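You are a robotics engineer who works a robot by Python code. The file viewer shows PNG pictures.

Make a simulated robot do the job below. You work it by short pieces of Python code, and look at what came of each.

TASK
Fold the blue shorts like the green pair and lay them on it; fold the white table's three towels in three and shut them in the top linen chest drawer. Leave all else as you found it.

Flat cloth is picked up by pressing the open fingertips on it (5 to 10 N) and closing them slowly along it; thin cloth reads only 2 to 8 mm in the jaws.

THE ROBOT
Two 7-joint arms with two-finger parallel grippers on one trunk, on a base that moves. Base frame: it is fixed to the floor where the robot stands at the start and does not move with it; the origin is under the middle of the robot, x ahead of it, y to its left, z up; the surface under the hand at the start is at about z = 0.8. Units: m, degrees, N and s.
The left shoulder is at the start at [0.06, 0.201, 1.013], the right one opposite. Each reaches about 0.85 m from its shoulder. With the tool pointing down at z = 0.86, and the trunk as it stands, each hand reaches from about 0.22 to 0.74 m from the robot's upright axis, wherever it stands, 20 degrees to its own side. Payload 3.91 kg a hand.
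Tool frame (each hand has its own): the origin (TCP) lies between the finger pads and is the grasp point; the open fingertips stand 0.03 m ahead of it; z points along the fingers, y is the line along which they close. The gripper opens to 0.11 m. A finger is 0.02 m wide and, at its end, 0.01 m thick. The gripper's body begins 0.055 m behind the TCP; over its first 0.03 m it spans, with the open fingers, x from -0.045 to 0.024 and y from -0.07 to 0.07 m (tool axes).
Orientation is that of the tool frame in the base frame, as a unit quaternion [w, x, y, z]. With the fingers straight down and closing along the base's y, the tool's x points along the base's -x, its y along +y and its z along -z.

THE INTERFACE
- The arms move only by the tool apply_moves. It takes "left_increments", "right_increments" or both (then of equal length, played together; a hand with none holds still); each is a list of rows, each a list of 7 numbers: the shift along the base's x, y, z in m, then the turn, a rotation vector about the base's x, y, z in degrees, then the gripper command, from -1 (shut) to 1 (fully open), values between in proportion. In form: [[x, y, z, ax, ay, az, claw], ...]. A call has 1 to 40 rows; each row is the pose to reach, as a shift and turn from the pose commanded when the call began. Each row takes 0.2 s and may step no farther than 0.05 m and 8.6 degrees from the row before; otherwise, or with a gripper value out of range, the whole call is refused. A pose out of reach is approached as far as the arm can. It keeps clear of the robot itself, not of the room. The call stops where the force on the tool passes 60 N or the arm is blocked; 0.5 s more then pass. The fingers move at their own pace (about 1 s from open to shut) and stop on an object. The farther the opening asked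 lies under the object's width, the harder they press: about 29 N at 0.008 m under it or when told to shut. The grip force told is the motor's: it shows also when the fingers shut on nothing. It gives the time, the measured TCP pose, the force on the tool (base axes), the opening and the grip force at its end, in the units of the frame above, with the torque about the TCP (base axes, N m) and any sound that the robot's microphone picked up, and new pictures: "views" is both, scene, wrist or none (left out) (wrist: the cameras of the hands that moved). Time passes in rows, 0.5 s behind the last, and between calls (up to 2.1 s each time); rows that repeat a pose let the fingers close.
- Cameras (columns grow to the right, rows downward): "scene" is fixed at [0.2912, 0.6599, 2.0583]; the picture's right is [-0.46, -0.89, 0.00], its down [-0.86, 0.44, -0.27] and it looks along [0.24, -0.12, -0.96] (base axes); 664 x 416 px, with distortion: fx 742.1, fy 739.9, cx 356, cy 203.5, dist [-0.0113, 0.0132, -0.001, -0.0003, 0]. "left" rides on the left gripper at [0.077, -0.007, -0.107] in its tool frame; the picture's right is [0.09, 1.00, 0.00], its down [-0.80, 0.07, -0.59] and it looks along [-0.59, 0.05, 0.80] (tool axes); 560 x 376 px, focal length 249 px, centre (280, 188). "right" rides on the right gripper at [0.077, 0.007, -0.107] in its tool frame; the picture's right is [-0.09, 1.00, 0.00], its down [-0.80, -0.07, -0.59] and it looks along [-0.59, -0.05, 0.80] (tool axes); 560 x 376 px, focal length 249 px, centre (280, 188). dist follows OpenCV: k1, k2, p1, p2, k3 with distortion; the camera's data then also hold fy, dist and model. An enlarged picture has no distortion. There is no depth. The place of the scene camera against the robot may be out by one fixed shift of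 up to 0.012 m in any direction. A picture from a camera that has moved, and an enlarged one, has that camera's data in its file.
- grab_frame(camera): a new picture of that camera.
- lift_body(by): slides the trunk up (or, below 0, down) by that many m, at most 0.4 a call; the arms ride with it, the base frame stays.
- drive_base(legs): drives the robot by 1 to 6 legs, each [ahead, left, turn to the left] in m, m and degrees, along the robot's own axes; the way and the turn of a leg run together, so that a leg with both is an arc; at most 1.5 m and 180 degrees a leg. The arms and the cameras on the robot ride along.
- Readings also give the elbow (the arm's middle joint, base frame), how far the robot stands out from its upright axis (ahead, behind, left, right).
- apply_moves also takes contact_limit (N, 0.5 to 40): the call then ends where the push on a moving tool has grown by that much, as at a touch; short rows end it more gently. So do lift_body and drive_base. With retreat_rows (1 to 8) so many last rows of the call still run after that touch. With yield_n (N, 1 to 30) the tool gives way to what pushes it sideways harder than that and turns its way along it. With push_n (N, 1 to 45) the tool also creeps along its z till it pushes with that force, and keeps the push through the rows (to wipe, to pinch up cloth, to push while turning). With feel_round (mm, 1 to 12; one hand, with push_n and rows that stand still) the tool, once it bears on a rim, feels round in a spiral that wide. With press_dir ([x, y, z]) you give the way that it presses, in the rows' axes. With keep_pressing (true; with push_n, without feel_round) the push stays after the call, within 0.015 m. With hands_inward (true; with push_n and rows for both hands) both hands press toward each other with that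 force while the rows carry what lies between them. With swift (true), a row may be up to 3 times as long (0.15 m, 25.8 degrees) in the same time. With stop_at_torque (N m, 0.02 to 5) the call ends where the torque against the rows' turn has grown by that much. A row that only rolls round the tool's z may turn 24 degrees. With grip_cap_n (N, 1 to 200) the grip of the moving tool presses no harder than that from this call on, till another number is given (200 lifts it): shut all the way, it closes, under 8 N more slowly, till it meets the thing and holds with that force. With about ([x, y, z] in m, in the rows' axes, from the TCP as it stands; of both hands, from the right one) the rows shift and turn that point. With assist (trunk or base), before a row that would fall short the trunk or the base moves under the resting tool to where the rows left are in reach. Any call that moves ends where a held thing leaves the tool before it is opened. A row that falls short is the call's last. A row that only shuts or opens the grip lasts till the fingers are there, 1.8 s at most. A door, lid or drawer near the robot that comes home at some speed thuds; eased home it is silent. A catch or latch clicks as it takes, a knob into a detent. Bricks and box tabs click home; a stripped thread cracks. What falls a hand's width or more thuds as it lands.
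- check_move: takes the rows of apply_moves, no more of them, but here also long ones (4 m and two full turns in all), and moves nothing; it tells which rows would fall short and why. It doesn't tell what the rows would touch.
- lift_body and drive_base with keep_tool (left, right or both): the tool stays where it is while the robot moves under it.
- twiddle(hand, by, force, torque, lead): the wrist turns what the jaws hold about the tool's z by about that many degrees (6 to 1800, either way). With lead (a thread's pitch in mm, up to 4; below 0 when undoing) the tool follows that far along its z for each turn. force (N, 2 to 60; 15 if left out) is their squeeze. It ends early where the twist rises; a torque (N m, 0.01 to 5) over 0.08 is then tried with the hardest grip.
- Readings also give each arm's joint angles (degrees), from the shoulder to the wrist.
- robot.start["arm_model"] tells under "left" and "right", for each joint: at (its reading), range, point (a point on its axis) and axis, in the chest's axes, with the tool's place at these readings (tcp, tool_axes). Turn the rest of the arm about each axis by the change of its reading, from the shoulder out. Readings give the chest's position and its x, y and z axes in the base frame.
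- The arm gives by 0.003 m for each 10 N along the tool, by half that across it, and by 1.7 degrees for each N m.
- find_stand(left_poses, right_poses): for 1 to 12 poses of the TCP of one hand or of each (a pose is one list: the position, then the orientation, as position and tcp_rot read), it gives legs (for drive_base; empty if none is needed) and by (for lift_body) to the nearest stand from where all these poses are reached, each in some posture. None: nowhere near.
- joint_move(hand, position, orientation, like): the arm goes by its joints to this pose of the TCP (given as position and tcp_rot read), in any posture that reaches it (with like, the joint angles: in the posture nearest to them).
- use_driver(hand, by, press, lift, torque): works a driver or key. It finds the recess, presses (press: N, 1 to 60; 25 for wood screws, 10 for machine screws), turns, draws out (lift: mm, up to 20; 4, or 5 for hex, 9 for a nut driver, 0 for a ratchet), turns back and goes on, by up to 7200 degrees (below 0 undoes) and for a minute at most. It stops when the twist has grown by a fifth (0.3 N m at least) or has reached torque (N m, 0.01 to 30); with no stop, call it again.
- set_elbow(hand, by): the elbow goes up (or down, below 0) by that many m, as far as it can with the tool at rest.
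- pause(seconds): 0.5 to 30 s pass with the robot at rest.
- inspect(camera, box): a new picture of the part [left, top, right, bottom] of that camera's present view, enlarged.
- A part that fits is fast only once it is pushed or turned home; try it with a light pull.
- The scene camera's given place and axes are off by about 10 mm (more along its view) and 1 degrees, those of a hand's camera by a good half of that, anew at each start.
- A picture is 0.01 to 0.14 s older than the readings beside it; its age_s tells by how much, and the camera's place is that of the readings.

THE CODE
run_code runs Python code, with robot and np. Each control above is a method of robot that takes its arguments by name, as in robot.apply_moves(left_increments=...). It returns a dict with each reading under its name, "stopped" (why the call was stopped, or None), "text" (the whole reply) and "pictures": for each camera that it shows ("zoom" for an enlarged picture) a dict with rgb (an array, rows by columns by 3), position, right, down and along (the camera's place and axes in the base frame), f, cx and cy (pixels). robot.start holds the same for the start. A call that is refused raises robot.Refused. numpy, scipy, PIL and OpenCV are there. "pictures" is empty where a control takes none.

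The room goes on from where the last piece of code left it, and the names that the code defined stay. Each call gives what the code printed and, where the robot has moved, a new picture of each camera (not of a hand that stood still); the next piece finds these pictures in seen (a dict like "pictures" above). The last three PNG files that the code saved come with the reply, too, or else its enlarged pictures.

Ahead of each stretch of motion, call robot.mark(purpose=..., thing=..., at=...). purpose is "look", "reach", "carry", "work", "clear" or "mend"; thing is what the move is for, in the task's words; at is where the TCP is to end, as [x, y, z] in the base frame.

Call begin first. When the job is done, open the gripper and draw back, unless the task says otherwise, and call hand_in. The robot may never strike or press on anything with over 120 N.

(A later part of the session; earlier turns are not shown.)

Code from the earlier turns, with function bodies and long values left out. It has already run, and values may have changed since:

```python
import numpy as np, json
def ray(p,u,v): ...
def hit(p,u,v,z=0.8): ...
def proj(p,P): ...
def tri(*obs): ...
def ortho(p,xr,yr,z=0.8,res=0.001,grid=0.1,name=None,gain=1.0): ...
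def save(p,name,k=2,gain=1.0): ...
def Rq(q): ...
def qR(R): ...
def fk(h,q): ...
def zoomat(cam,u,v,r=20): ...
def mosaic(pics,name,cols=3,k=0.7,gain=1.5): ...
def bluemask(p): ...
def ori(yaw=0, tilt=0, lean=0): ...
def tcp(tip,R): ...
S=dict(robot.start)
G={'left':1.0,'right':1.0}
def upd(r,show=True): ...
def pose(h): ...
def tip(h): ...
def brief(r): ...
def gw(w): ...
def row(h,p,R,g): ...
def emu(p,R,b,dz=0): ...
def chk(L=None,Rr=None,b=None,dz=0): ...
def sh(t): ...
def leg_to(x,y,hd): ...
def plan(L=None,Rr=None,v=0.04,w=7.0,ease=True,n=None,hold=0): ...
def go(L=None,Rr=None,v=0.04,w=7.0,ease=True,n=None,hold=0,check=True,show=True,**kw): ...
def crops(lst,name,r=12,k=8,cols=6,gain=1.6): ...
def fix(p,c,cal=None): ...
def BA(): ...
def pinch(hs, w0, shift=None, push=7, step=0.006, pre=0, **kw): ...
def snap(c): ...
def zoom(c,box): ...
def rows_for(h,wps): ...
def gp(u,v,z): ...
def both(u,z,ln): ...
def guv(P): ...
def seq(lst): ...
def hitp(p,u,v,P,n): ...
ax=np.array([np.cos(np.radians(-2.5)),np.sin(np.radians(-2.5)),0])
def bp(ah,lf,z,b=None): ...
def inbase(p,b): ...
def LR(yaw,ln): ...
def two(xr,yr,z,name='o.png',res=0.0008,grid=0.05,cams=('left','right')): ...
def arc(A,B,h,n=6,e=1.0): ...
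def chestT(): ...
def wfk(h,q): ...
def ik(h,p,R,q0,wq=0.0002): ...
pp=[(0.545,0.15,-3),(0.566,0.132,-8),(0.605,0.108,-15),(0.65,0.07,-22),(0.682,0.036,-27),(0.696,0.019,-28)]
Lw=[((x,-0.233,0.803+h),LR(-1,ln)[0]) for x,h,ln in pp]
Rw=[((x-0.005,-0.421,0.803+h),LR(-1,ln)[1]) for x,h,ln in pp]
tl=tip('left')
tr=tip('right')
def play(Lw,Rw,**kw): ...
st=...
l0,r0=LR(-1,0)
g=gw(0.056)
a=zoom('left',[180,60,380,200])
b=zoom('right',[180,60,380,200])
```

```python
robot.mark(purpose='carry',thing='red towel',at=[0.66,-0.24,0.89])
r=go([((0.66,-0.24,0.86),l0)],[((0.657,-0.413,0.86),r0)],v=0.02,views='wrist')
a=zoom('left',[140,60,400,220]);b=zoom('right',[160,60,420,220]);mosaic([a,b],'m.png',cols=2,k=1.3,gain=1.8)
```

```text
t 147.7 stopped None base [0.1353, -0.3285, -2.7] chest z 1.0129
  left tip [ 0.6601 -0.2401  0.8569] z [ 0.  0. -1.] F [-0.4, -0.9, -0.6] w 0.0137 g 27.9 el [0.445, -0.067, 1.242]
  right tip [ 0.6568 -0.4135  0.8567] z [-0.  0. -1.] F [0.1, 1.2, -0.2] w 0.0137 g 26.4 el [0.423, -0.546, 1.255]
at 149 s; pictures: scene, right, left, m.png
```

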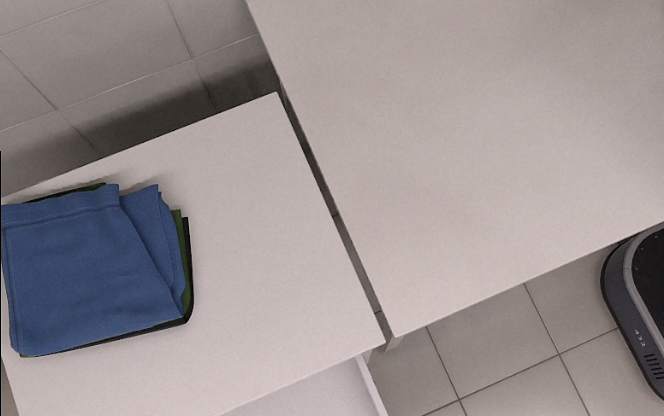

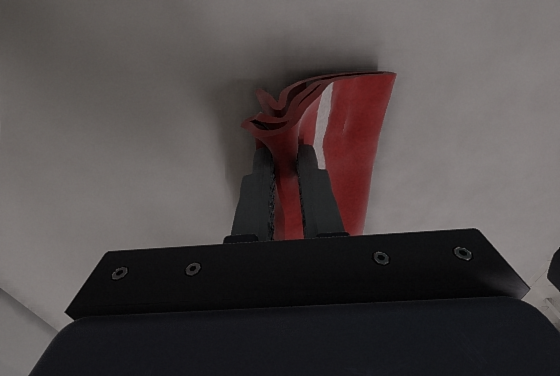

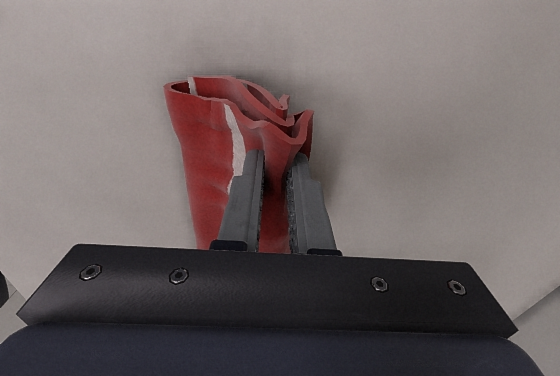

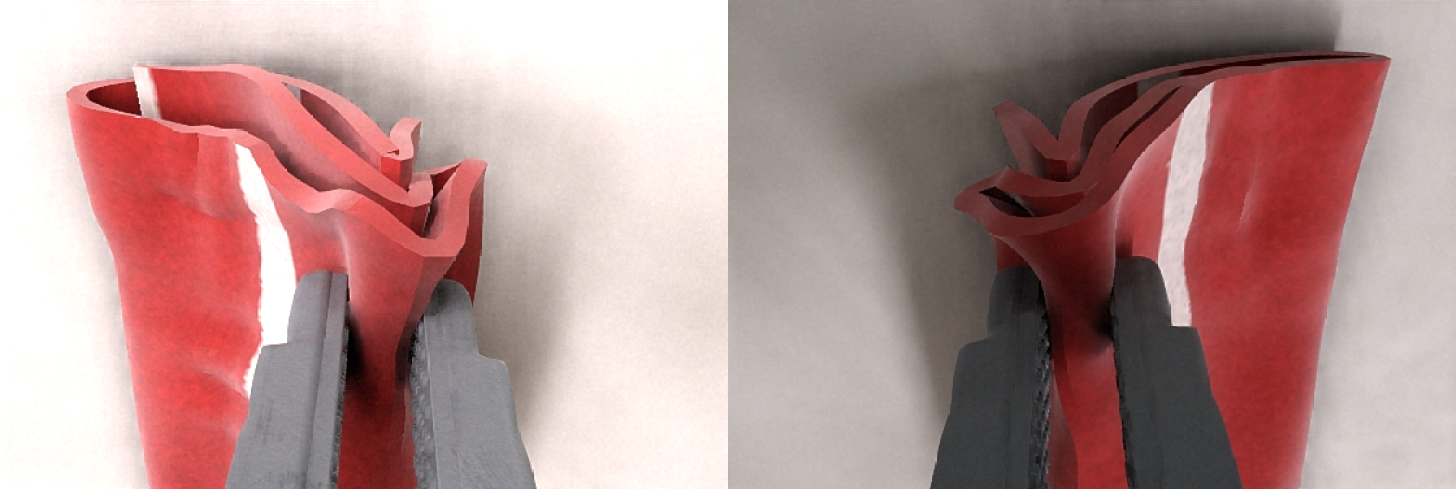

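```python
def pair(c,yaw,sp,ln=0,g=None):
    a=np.radians(yaw);v=np.array([-np.sin(a),np.cos(a),0])*sp/2;l,r_=LR(yaw,ln);c=np.array(c,float)
    return (c+v,l,g),(c-v,r_,g)
def gopair(lst,**kw):
    W=[pair(*x) for x in lst];return go([w[0] for w in W],[w[1] for w in W],**kw)
def chkpair(lst,b=None,dz=0):
    W=[pair(*x) for x in lst];return sh(chk([w[0][:2] for w in W],[w[1][:2] for w in W],b,dz))
sp=float(np.linalg.norm(tip('left')-tip('right')));print(sp)
BD=(-0.11,0.37,30)
for b in[BD,(-0.09,0.36,35)]:
    print(b,chkpair([((0.18,0.85,0.95),-2.4,sp),((0.18,0.85,0.78),-2.4,sp),((0.27,0.845,0.66),-2.4,sp),((0.27,0.845,0.9),-2.4,sp)],b))
hb=S['robot x, y, heading'][2]
print(chkpair([(bp(0.52,0.05,0.94),hb-3,sp),(bp(0.49,0.27,0.95),hb-32.4,sp)]))
```

```text
0.1734883878798359
(-0.11, 0.37, 30) every row is in reach
(-0.09, 0.36, 35) every row is in reach
every row is in reach
at 149 s; pictures: scene
```

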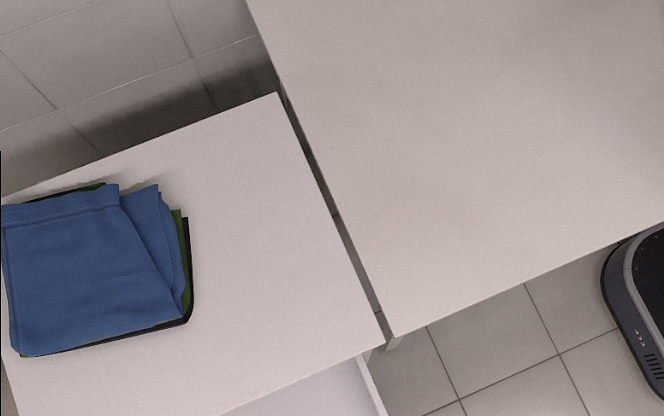

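```python
robot.mark(purpose='carry',thing='red towel',at=[0.18,0.94,0.98])
r=gopair([(bp(0.51,0.04,0.935),hb-2,sp),(bp(0.49,0.27,0.955),hb-32.4,sp)],v=0.035,show=False)
r=upd(robot.drive_base(legs=[leg_to(*BD)]))
two((-0.05,0.5),(0.5,1.2),0.655,res=0.001)
```

```text
t 155.7 stopped None base [-0.1138, 0.3699, 30.2] chest z 1.0129
  left tip [0.1804 0.9364 0.9549] z [-0. -0. -1.] F [-0.2, -1.1, -0.4] w 0.0125 g 24.8 el [-0.097, 0.804, 1.255]
  right tip [0.1735 0.7629 0.9555] z [-0.  0. -1.] F [0.1, 0.5, -0.1] w 0.0121 g 23.0 el [0.131, 0.456, 1.246]
at 157 s; pictures: scene, right, left, o.png
```

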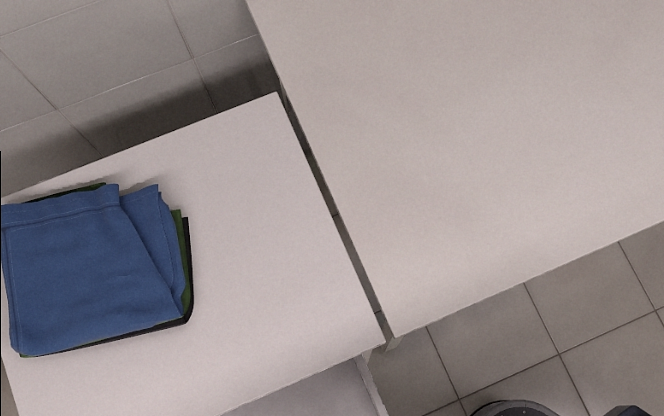

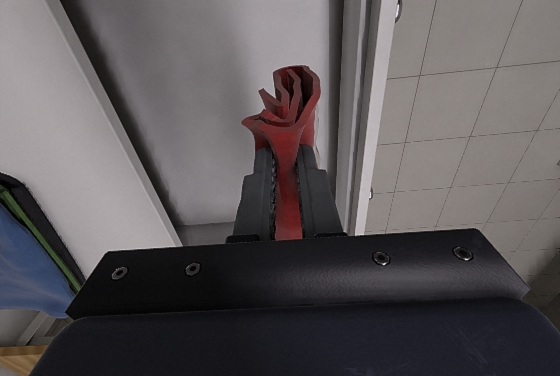

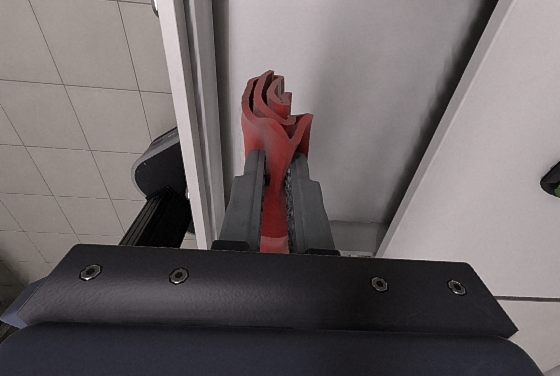

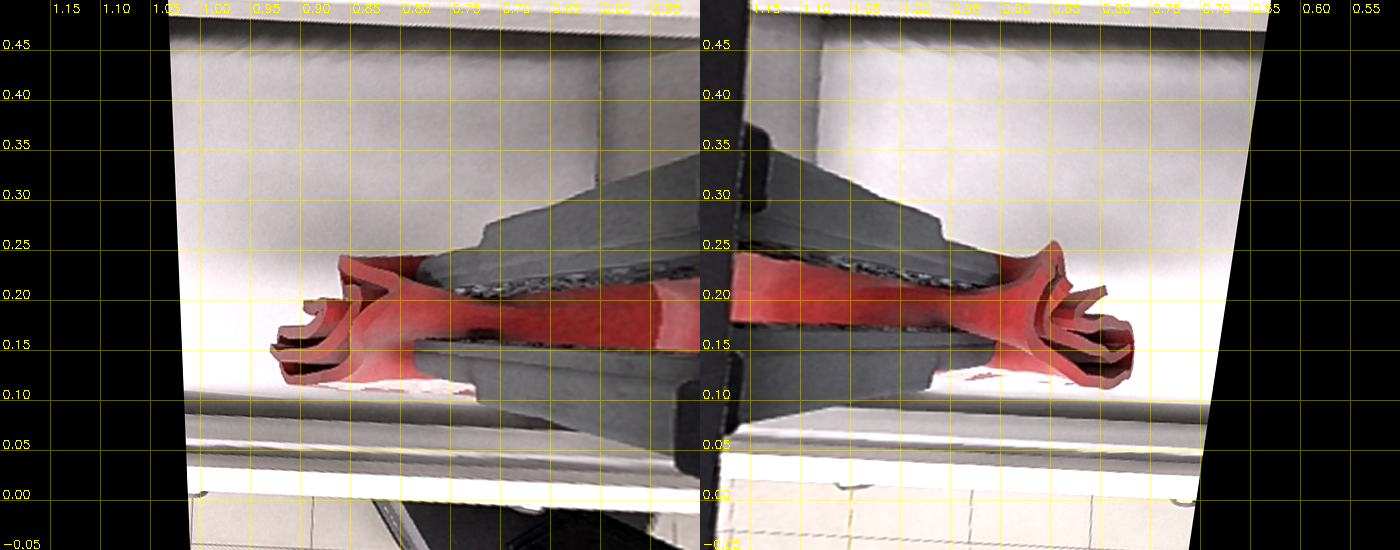

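```python
def dp(x,z,y0=0.845): return np.array([x,y0-(x-0.23)*0.042,z])
robot.mark(purpose='carry',thing='red towel',at=[0.26,0.93,0.695])
r=gopair([(dp(0.165,0.80),-2.4,sp),(dp(0.172,0.755),-2.4,sp),(dp(0.205,0.722),-2.4,sp),(dp(0.238,0.695),-2.4,sp),(dp(0.256,0.678),-2.4,sp)],v=0.03,show=False)
rows=[[0,0,-0.002*i,0,0,0,-1] for i in range(1,13)]
r=upd(robot.apply_moves(left_increments=rows,right_increments=rows,contact_limit=2.5,views='wrist'))
```

```text
t 162.9 stopped stopped in row 6 (left hand): the force on the tool changed by as much as was asked; the commanded pose now lies on the row's line, as far along as the tool got base [-0.1138, 0.3699, 30.2] chest z 1.0129
  left tip [0.2595 0.9299 0.6698] z [ 0.  0. -1.] F [0.2, -0.5, 1.8] w 0.0121 g 23.8 el [0.021, 0.849, 1.093]
  right tip [0.2512 0.7579 0.6699] z [ 0.  0. -1.] F [0.9, 0.4, 1.8] w 0.0121 g 22.7 el [0.192, 0.518, 1.101]
at 163 s; pictures: scene, right, left
```

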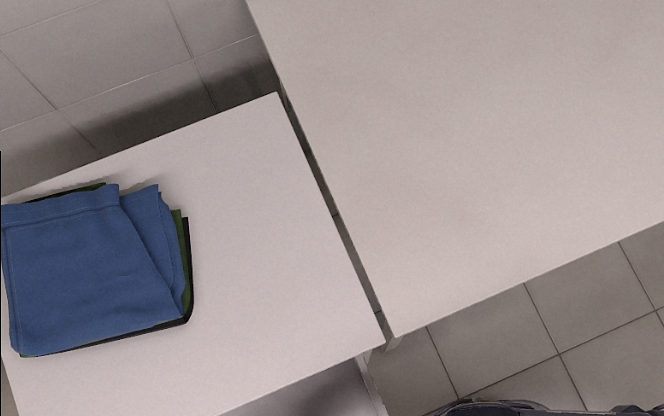

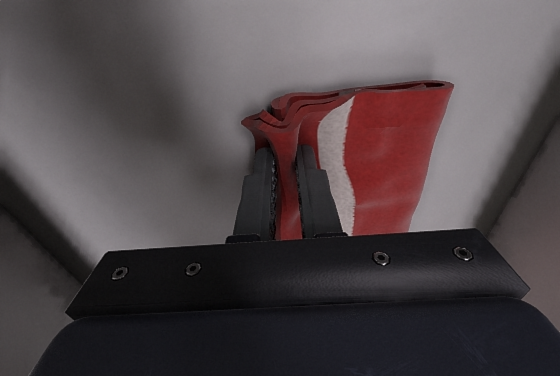

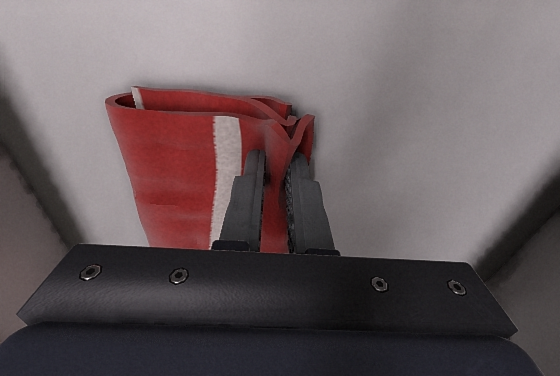

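```python
def unpinch(hs,w1,dirv,dz=-0.0012,up=0.05,step=0.007,**kw):
    k={};w0=max(S[h+'_width'] for h in hs)
    ws=list(np.arange(w0+step,w1,step))+[w1]
    for h in hs:
        rows=[];prev=w0
        for w in ws+[w1,w1]:
            s=np.array(dirv,float)*(prev-w0)/2;prev=w;rows.append([float(s[0]),float(s[1]),dz,0,0,0,gw(w)])
        for u in(0.008,0.025,up): rows.append([float(s[0]),float(s[1]),u,0,0,0,gw(w1)])
        k[h+'_increments']=rows;G[h]=gw(w1)
    return upd(robot.apply_moves(**k,**kw))
robot.mark(purpose='clear',thing='red towel',at=[0.283,0.93,0.75])
r=unpinch(['left','right'],0.06,ax,views='wrist')
two((0.08,0.4),(0.66,1.03),0.667,res=0.0005)
```

```text
t 165.7 stopped None base [-0.1138, 0.3699, 30.2] chest z 1.0128
  left tip [0.2839 0.9292 0.7193] z [-0.  0. -1.] F [-0.1, 0.2, -0.2] w 0.0601 g 0.2 el [0.027, 0.838, 1.113]
  right tip [0.2756 0.7559 0.7197] z [ 0.  0. -1.] F [0.1, -0.3, 0.0] w 0.0601 g 0.0 el [0.201, 0.503, 1.128]
at 166 s; pictures: scene, right, left, o.png
```

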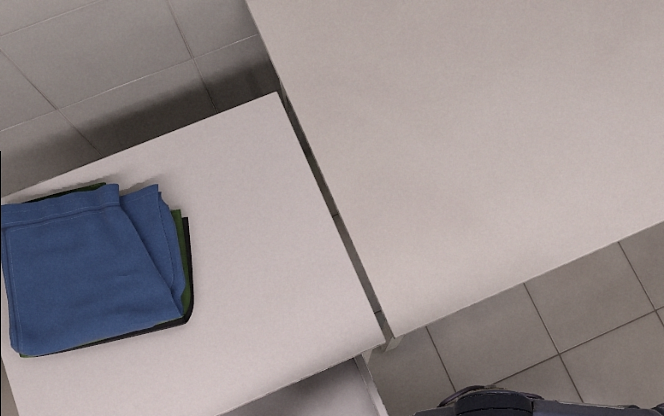

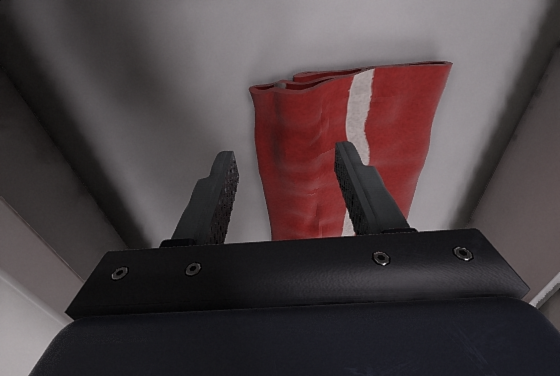

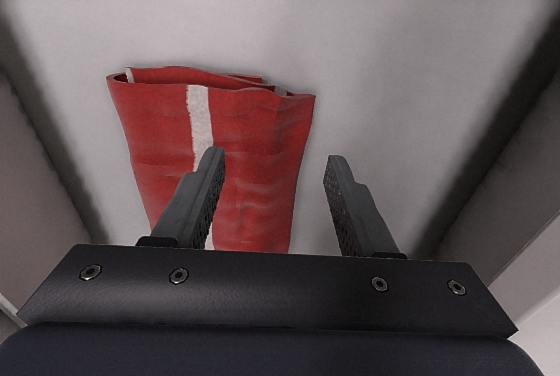

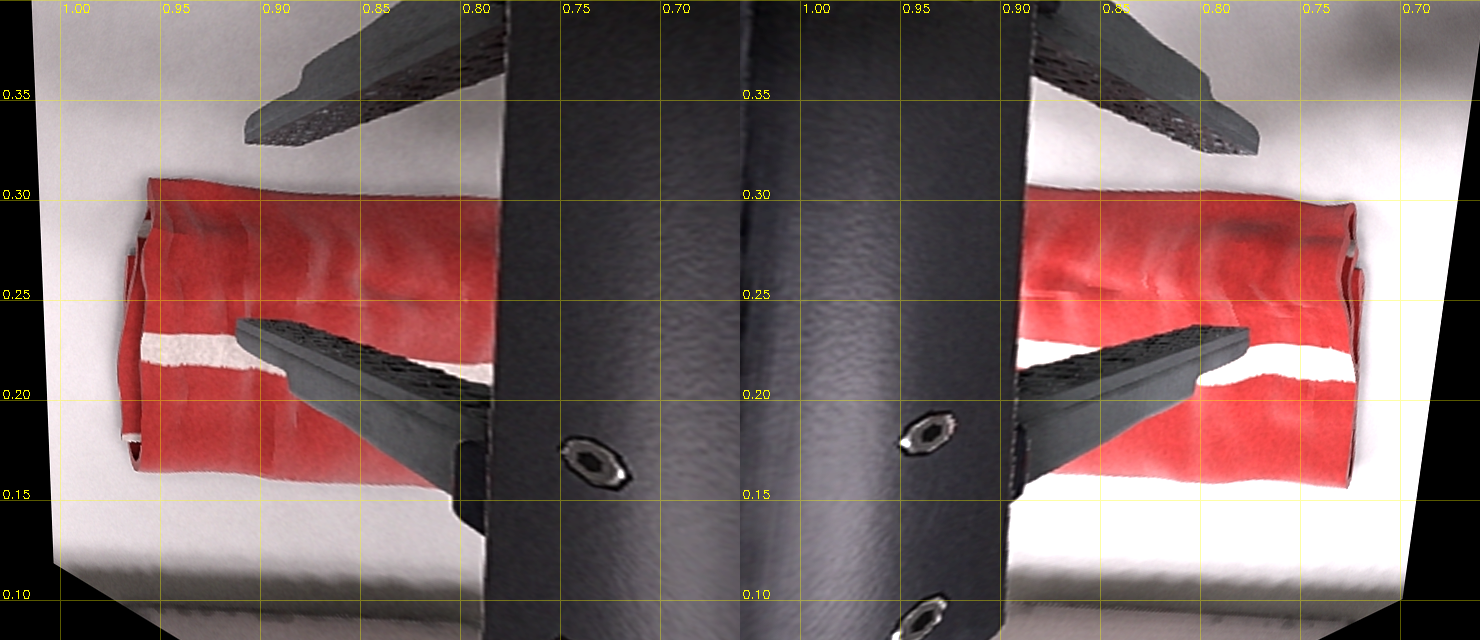

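```python
a=zoom('left',[200,50,330,120]);b=zoom('right',[235,45,365,115]);mosaic([a,b],'m.png',cols=2,k=1.4,gain=1.7)
```

```text
at 166 s; pictures: m.png
```

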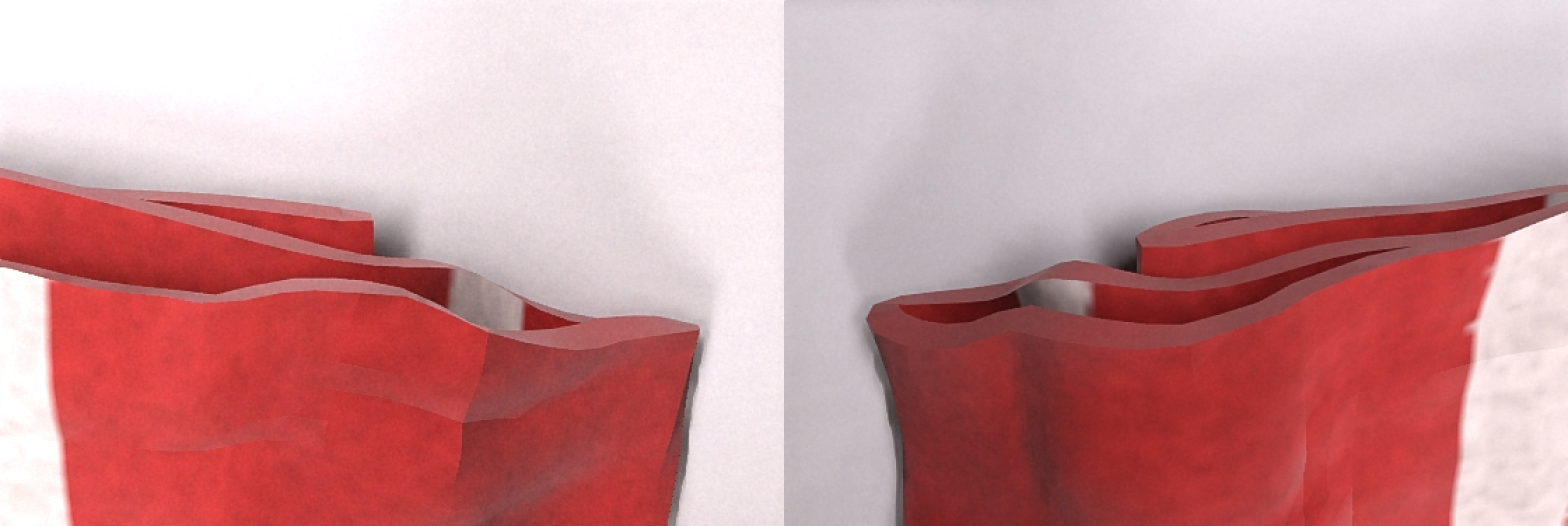

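```python
l0,r0=LR(-2,0);g=gw(0.06)
robot.mark(purpose='mend',thing='red towel',at=[0.205,0.928,0.70])
r=go([((0.22,0.928,0.71),l0,g),((0.205,0.928,0.682),l0,g)],[((0.214,0.758,0.71),r0,g),((0.200,0.758,0.682),r0,g)],v=0.025,show=False)
r=pinch(['left','right'],0.06,push=7,pre=6)
sp=float(np.linalg.norm(tip('left')-tip('right')))
r=gopair([(dp(0.225,0.72,0.842),-2,sp)],v=0.02,views='wrist')
a=zoom('left',[160,50,420,210]);b=zoom('right',[140,50,400,210]);mosaic([a,b],'m.png',cols=2,k=1.3,gain=1.8)
```

```text
t 173.7 stopped None base [-0.1138, 0.3699, 30.2] chest z 1.0129
  left tip [0.2047 0.9284 0.6653] z [ 0.   -0.01 -1.  ] F [-1.9, -1.7, 7.4] w 0.0117 g 28.6 el [-0.012, 0.861, 1.118]
  right tip [0.2012 0.7605 0.6653] z [ 0.    0.01 -1.  ] F [-0.4, 1.7, 7.3] w 0.0133 g 29.1 el [0.167, 0.527, 1.109]
t 175.2 stopped None base [-0.1138, 0.3699, 30.2] chest z 1.0129
  left tip [0.2279 0.9258 0.7171] z [-0.  0. -1.] F [-0.5, -1.0, -0.6] w 0.0113 g 27.6 el [-0.009, 0.848, 1.144]
  right tip [0.2211 0.756  0.7163] z [-0.   -0.01 -1.  ] F [0.2, 0.2, -0.1] w 0.0125 g 28.1 el [0.175, 0.511, 1.141]
at 175 s; pictures: scene, right, left, m.png
```

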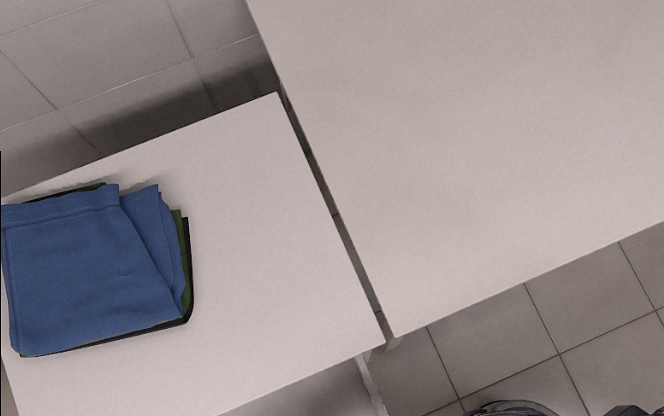

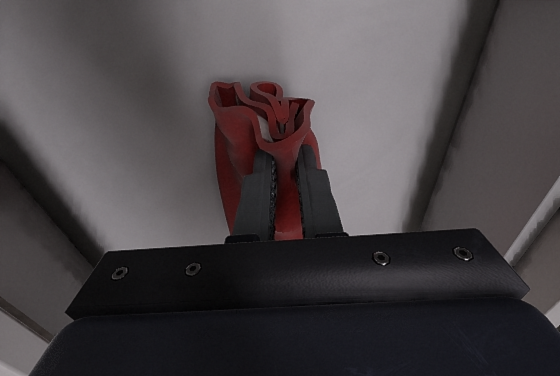

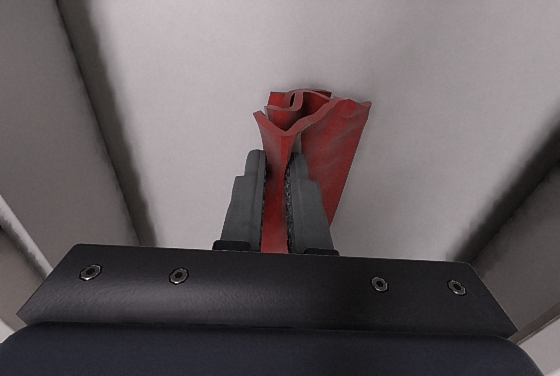

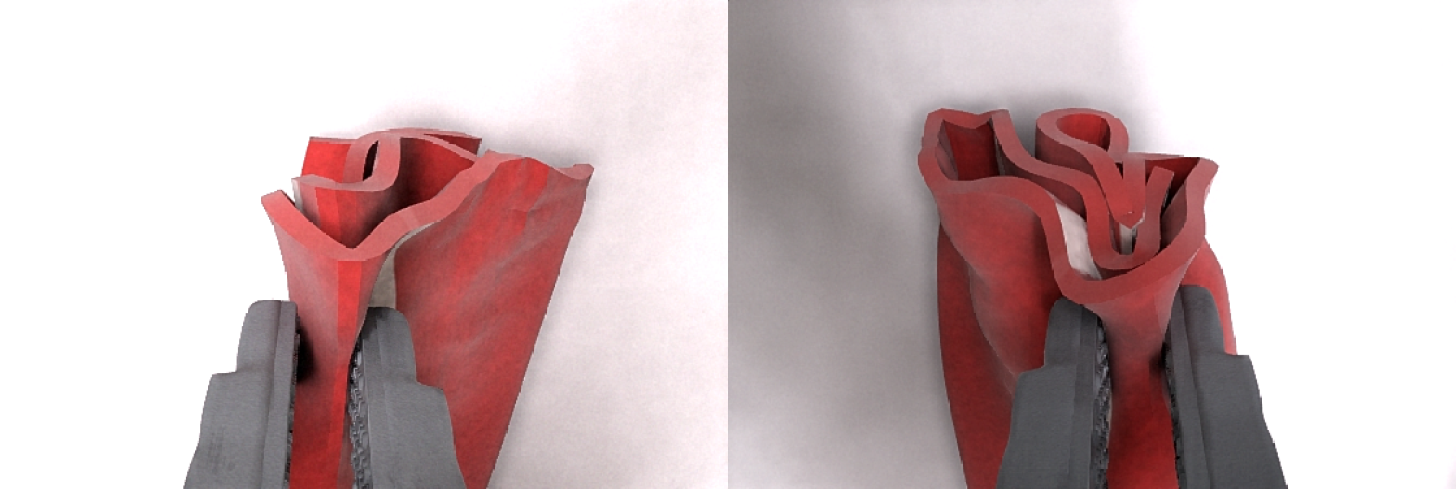

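```python
robot.mark(purpose='mend',thing='red towel',at=[0.3,0.925,0.81])
r=gopair([(dp(0.25,0.765,0.842),-2.4,sp),(dp(0.297,0.782,0.842),-2.4,sp)],v=0.025,views='wrist')
a=zoom('left',[160,50,420,210]);b=zoom('right',[140,50,400,210]);mosaic([a,b],'m.png',cols=2,k=1.3,gain=1.8)
```

```text
t 177.1 stopped None base [-0.1139, 0.3699, 30.2] chest z 1.0129
  left tip [0.3007 0.9227 0.7818] z [-0.  0. -1.] F [-0.6, -0.2, -0.2] w 0.0113 g 27.3 el [0.028, 0.825, 1.141]
  right tip [0.2941 0.755  0.7817] z [-0. -0. -1.] F [-0.1, 0.1, -0.6] w 0.0125 g 28.3 el [0.204, 0.487, 1.156]
at 178 s; pictures: scene, right, left, m.png
```

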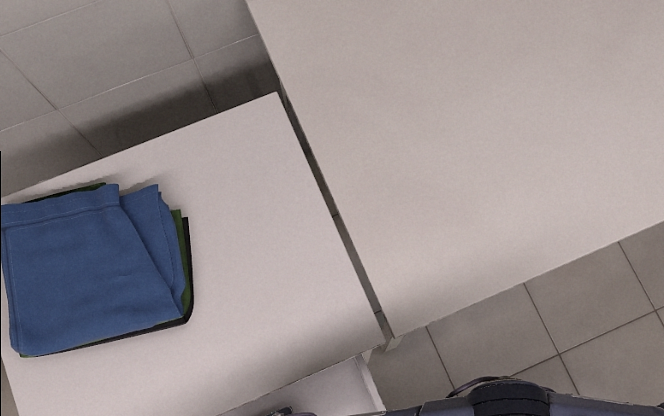

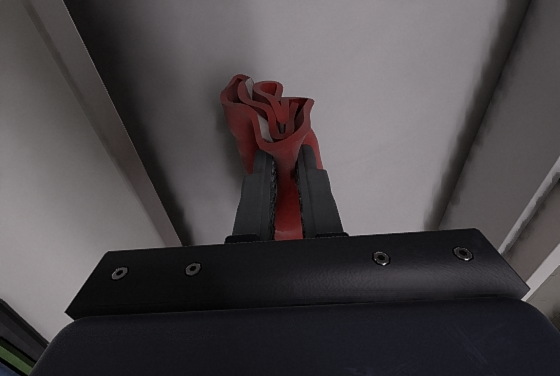

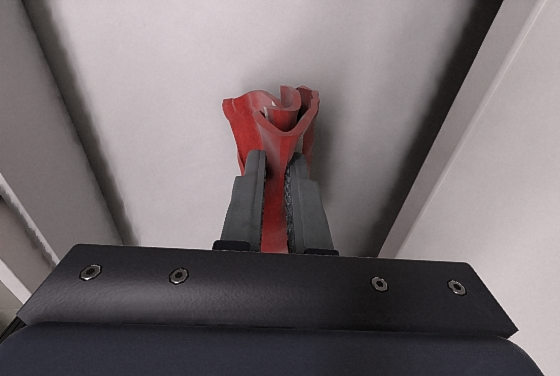

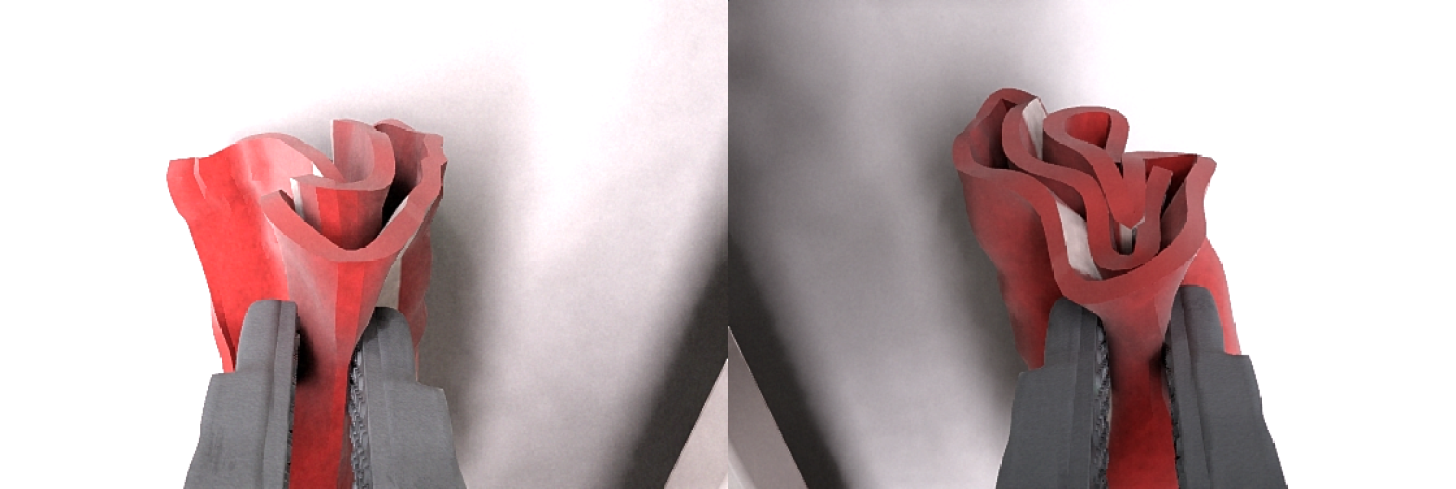

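```python
a=zoom('right',[215,65,335,150]);save(a,'a.png',2,2.4)
b=zoom('left',[210,70,335,160]);save(b,'b.png',2,1.7)
c=zoom('scene',[200,360,400,416]);save(c,'c.png',1.6,1.4)
```

```text
at 178 s; pictures: a.png, b.png, c.png
```

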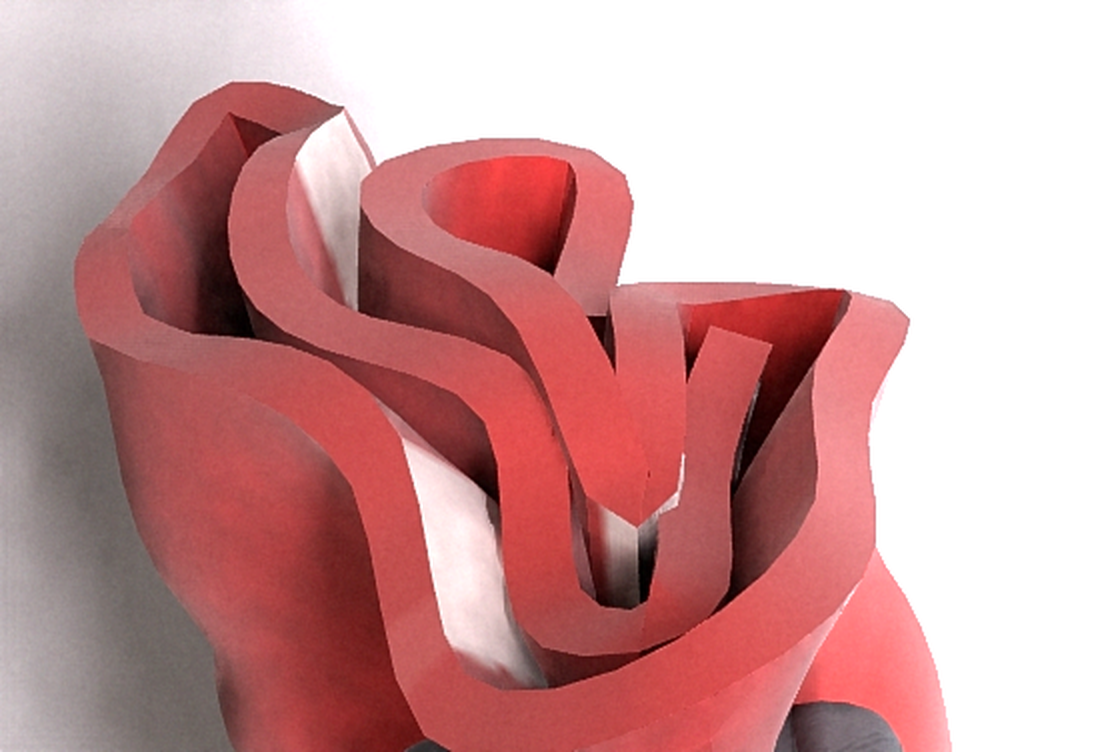

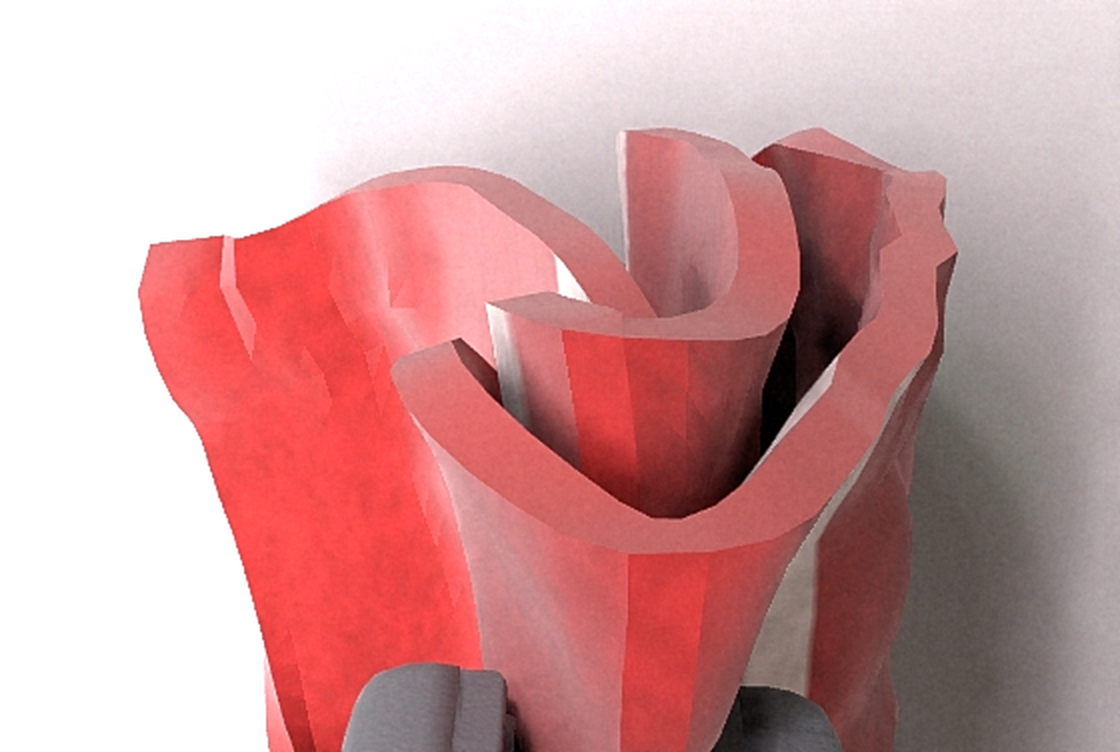

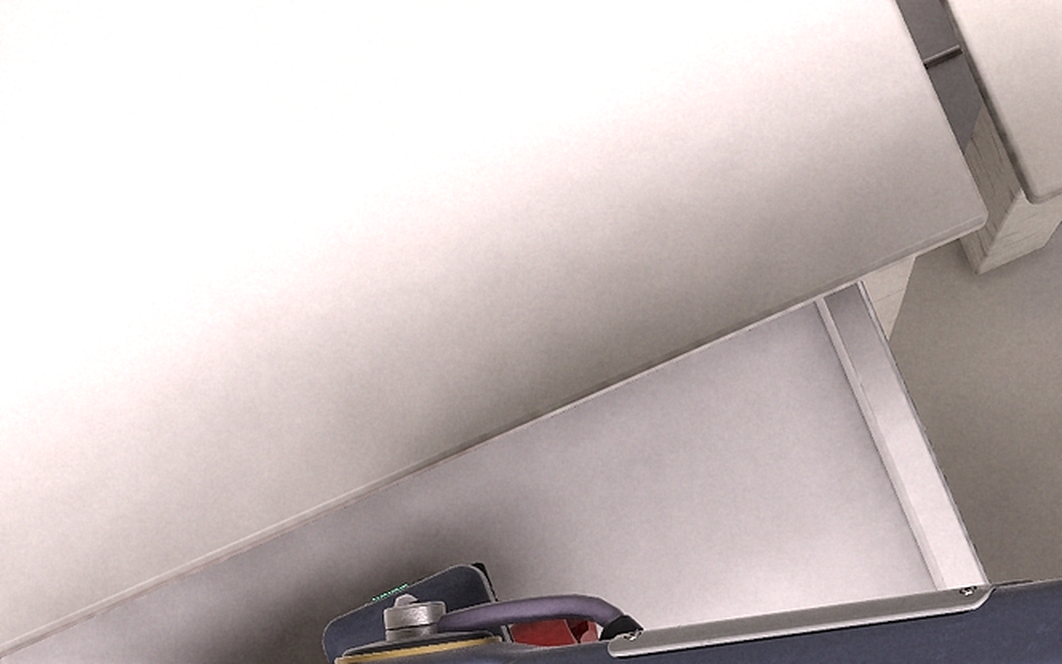

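```python
robot.mark(purpose='mend',thing='red towel',at=[0.325,0.92,0.89])
r=gopair([(dp(0.31,0.83,0.842),-2.4,sp),(dp(0.325,0.862,0.842),-2.4,sp)],v=0.04,hold=2,views='wrist')
a=zoom('left',[180,40,380,190]);b=zoom('right',[180,40,380,190]);mosaic([a,b],'m.png',cols=2,k=1.4,gain=1.9)
```

```text
t 179.3 stopped None base [-0.1139, 0.3699, 30.2] chest z 1.0129
  left tip [0.3287 0.9227 0.8625] z [-0.  0. -1.] F [-0.4, -0.4, -0.2] w 0.0113 g 27.3 el [0.042, 0.806, 1.155]
  right tip [0.3213 0.7548 0.8621] z [ 0. -0. -1.] F [0.0, 0.0, -0.7] w 0.0125 g 27.5 el [0.206, 0.472, 1.178]
at 180 s; pictures: scene, right, left, m.png
```

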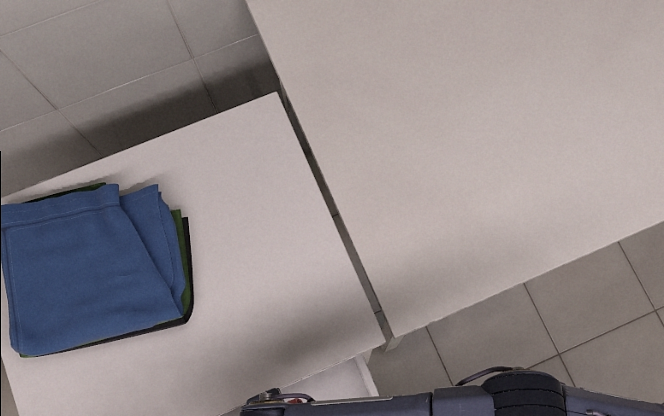

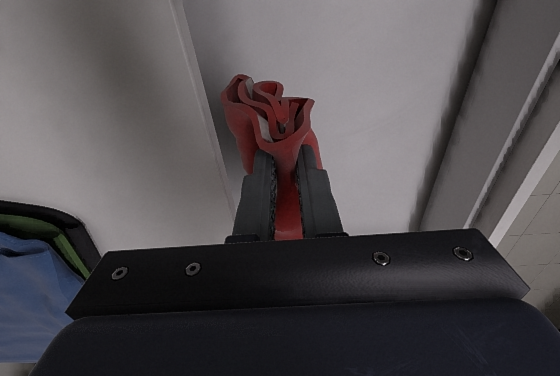

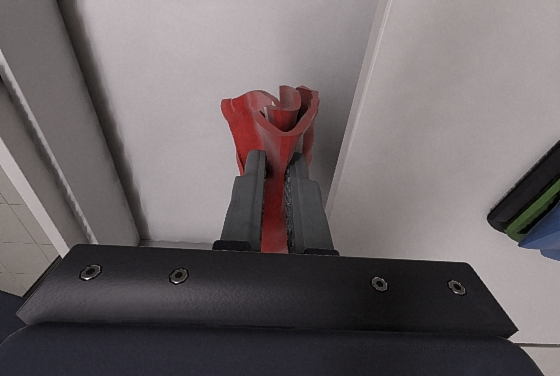

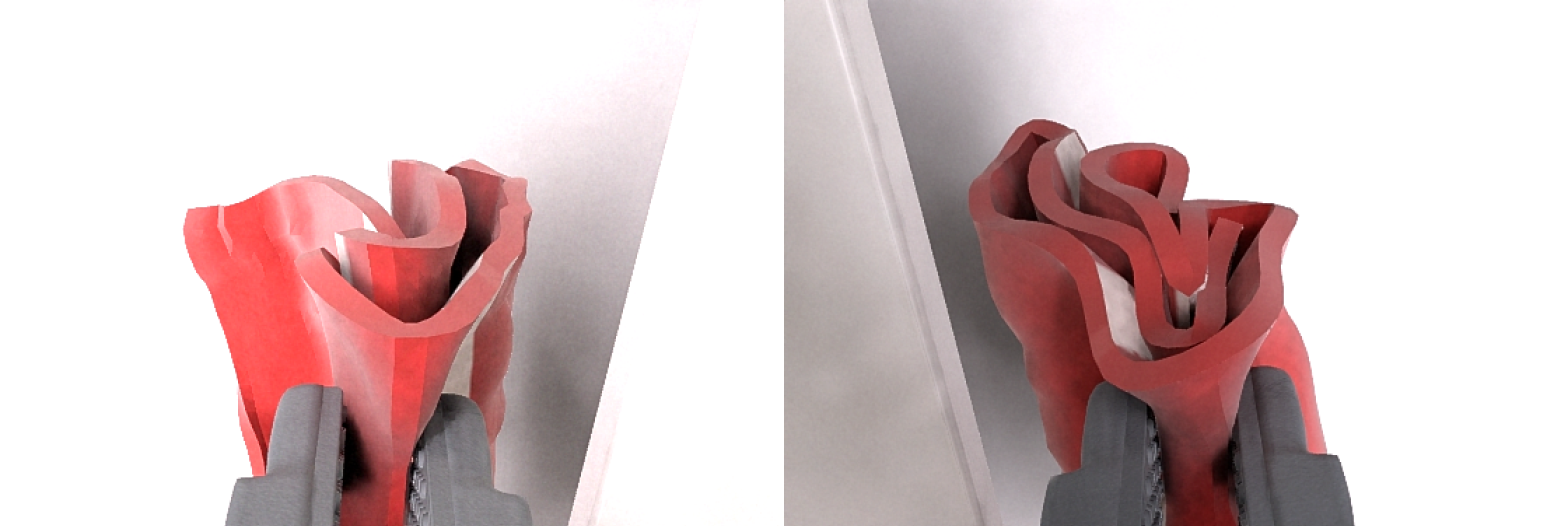

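```python
robot.mark(purpose='mend',thing='red towel',at=[0.21,0.927,0.70])
r=gopair([(dp(0.322,0.815,0.842),-2.4,sp),(dp(0.295,0.762,0.842),-2.4,sp),(dp(0.262,0.725,0.842),-2.4,sp),(dp(0.23,0.692,0.842),-2.4,sp),(dp(0.208,0.672,0.842),-2.4,sp)],v=0.028)
r=unpinch(['left','right'],0.06,-ax,dz=-0.003,views='wrist')
two((0.08,0.4),(0.66,1.03),0.667,res=0.0005)
```

```text
t 182.8 stopped None base [-0.1138, 0.3699, 30.2] chest z 1.013
  left tip [0.2114 0.9264 0.672 ] z [ 0.01 -0.01 -1.  ] F [-0.3, -0.5, 0.5] w 0.0113 g 27.2 el [-0.008, 0.856, 1.123]
  right tip [0.2046 0.7583 0.6732] z [ 0. -0. -1.] F [0.9, -0.1, 2.5] w 0.0125 g 27.7 el [0.167, 0.524, 1.116]
t 185.7 stopped None base [-0.1139, 0.3699, 30.2] chest z 1.0128
  left tip [0.1878 0.9274 0.7226] z [ 0.01 -0.01 -1.  ] F [-0.3, 0.2, 0.0] w 0.0597 g 0.1 el [-0.039, 0.853, 1.163]
  right tip [0.1806 0.7594 0.7228] z [-0.  0. -1.] F [0.1, -0.4, -0.2] w 0.0597 g 0.2 el [0.155, 0.514, 1.153]
at 186 s; pictures: scene, right, left, o.png
```

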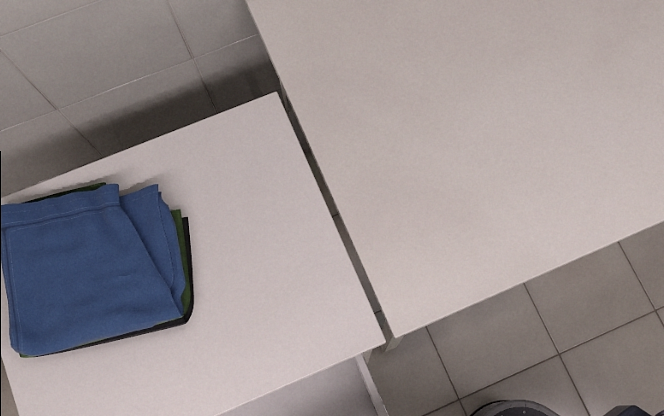

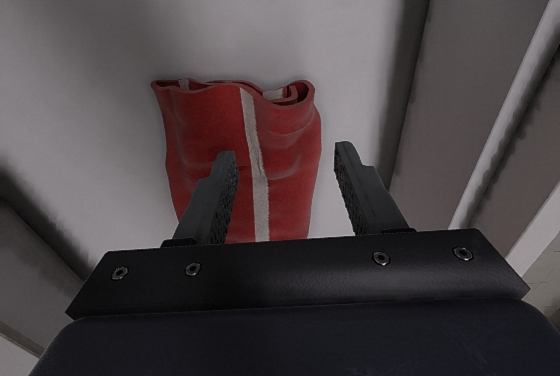

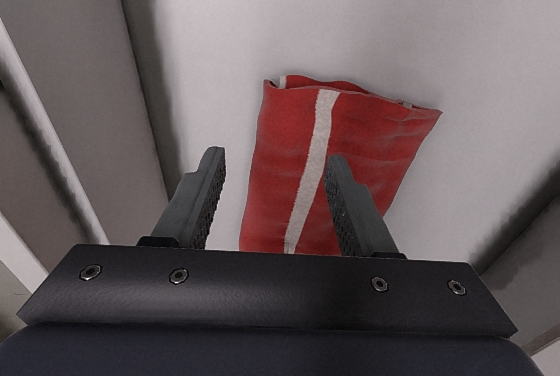

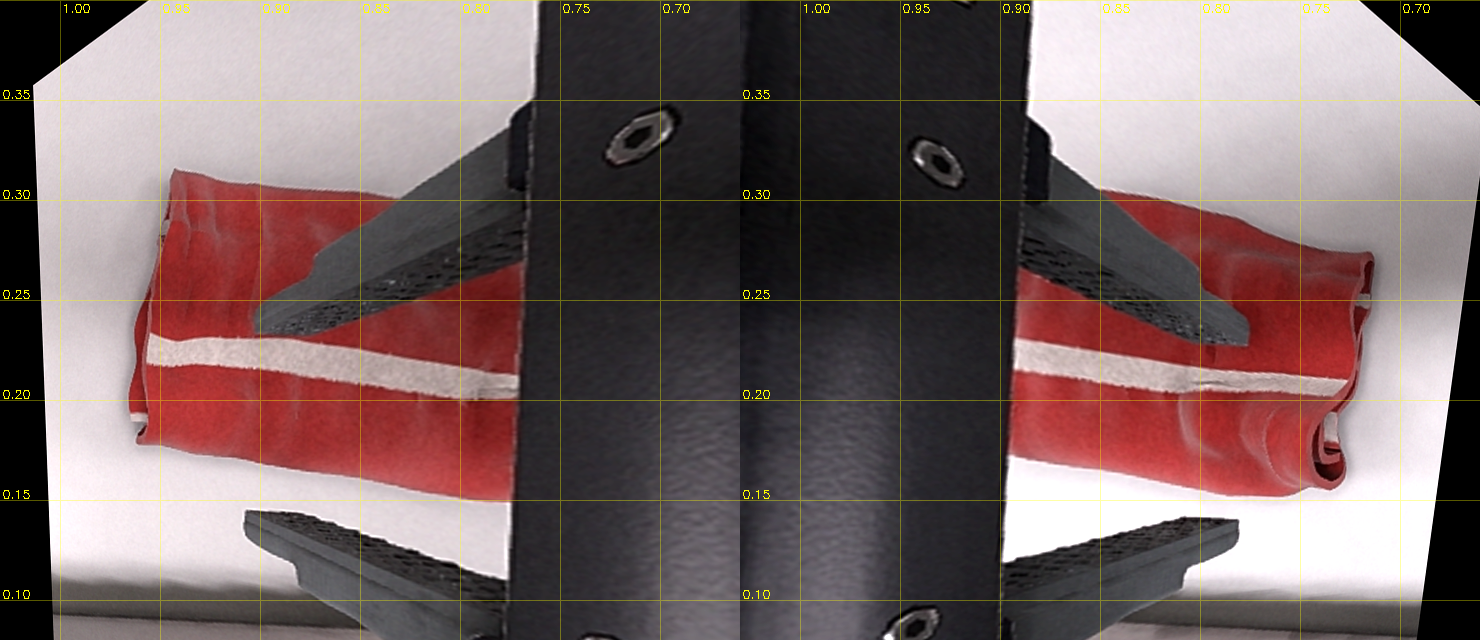

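```python
g=gw(0.034);l0=LR(-5,-4)[0];r0=LR(-12,-4)[1]
robot.mark(purpose='mend',thing='red towel',at=[0.295,0.912,0.70])
r=go([((0.27,0.915,0.715),l0,g),((0.294,0.912,0.68),l0,g)],[((0.245,0.75,0.715),r0,g),((0.265,0.748,0.68),r0,g)],v=0.025,show=False)
r=pinch(['left','right'],0.034,{h:np.array([-0.011,0.001,0]) for h in('left','right')},push=6,pre=7,step=0.005,views='wrist')
a=zoom('left',[200,70,380,200]);b=zoom('right',[200,70,380,200]);mosaic([a,b],'m.png',cols=2,k=1.2,gain=1.8)
```

```text
t 191.3 stopped None base [-0.1138, 0.3699, 30.2] chest z 1.0129
  left tip [0.2837 0.9124 0.6626] z [-0.07  0.01 -1.  ] F [0.8, -0.9, 7.5] w 0.0043 g 28.7 el [0.053, 0.83, 1.0739]
  right tip [0.2558 0.7494 0.6642] z [-0.06  0.02 -1.  ] F [1.8, 0.0, 5.6] w 0.0059 g 5.1 el [0.205, 0.511, 1.098]
at 191 s; pictures: scene, right, left, m.png
```

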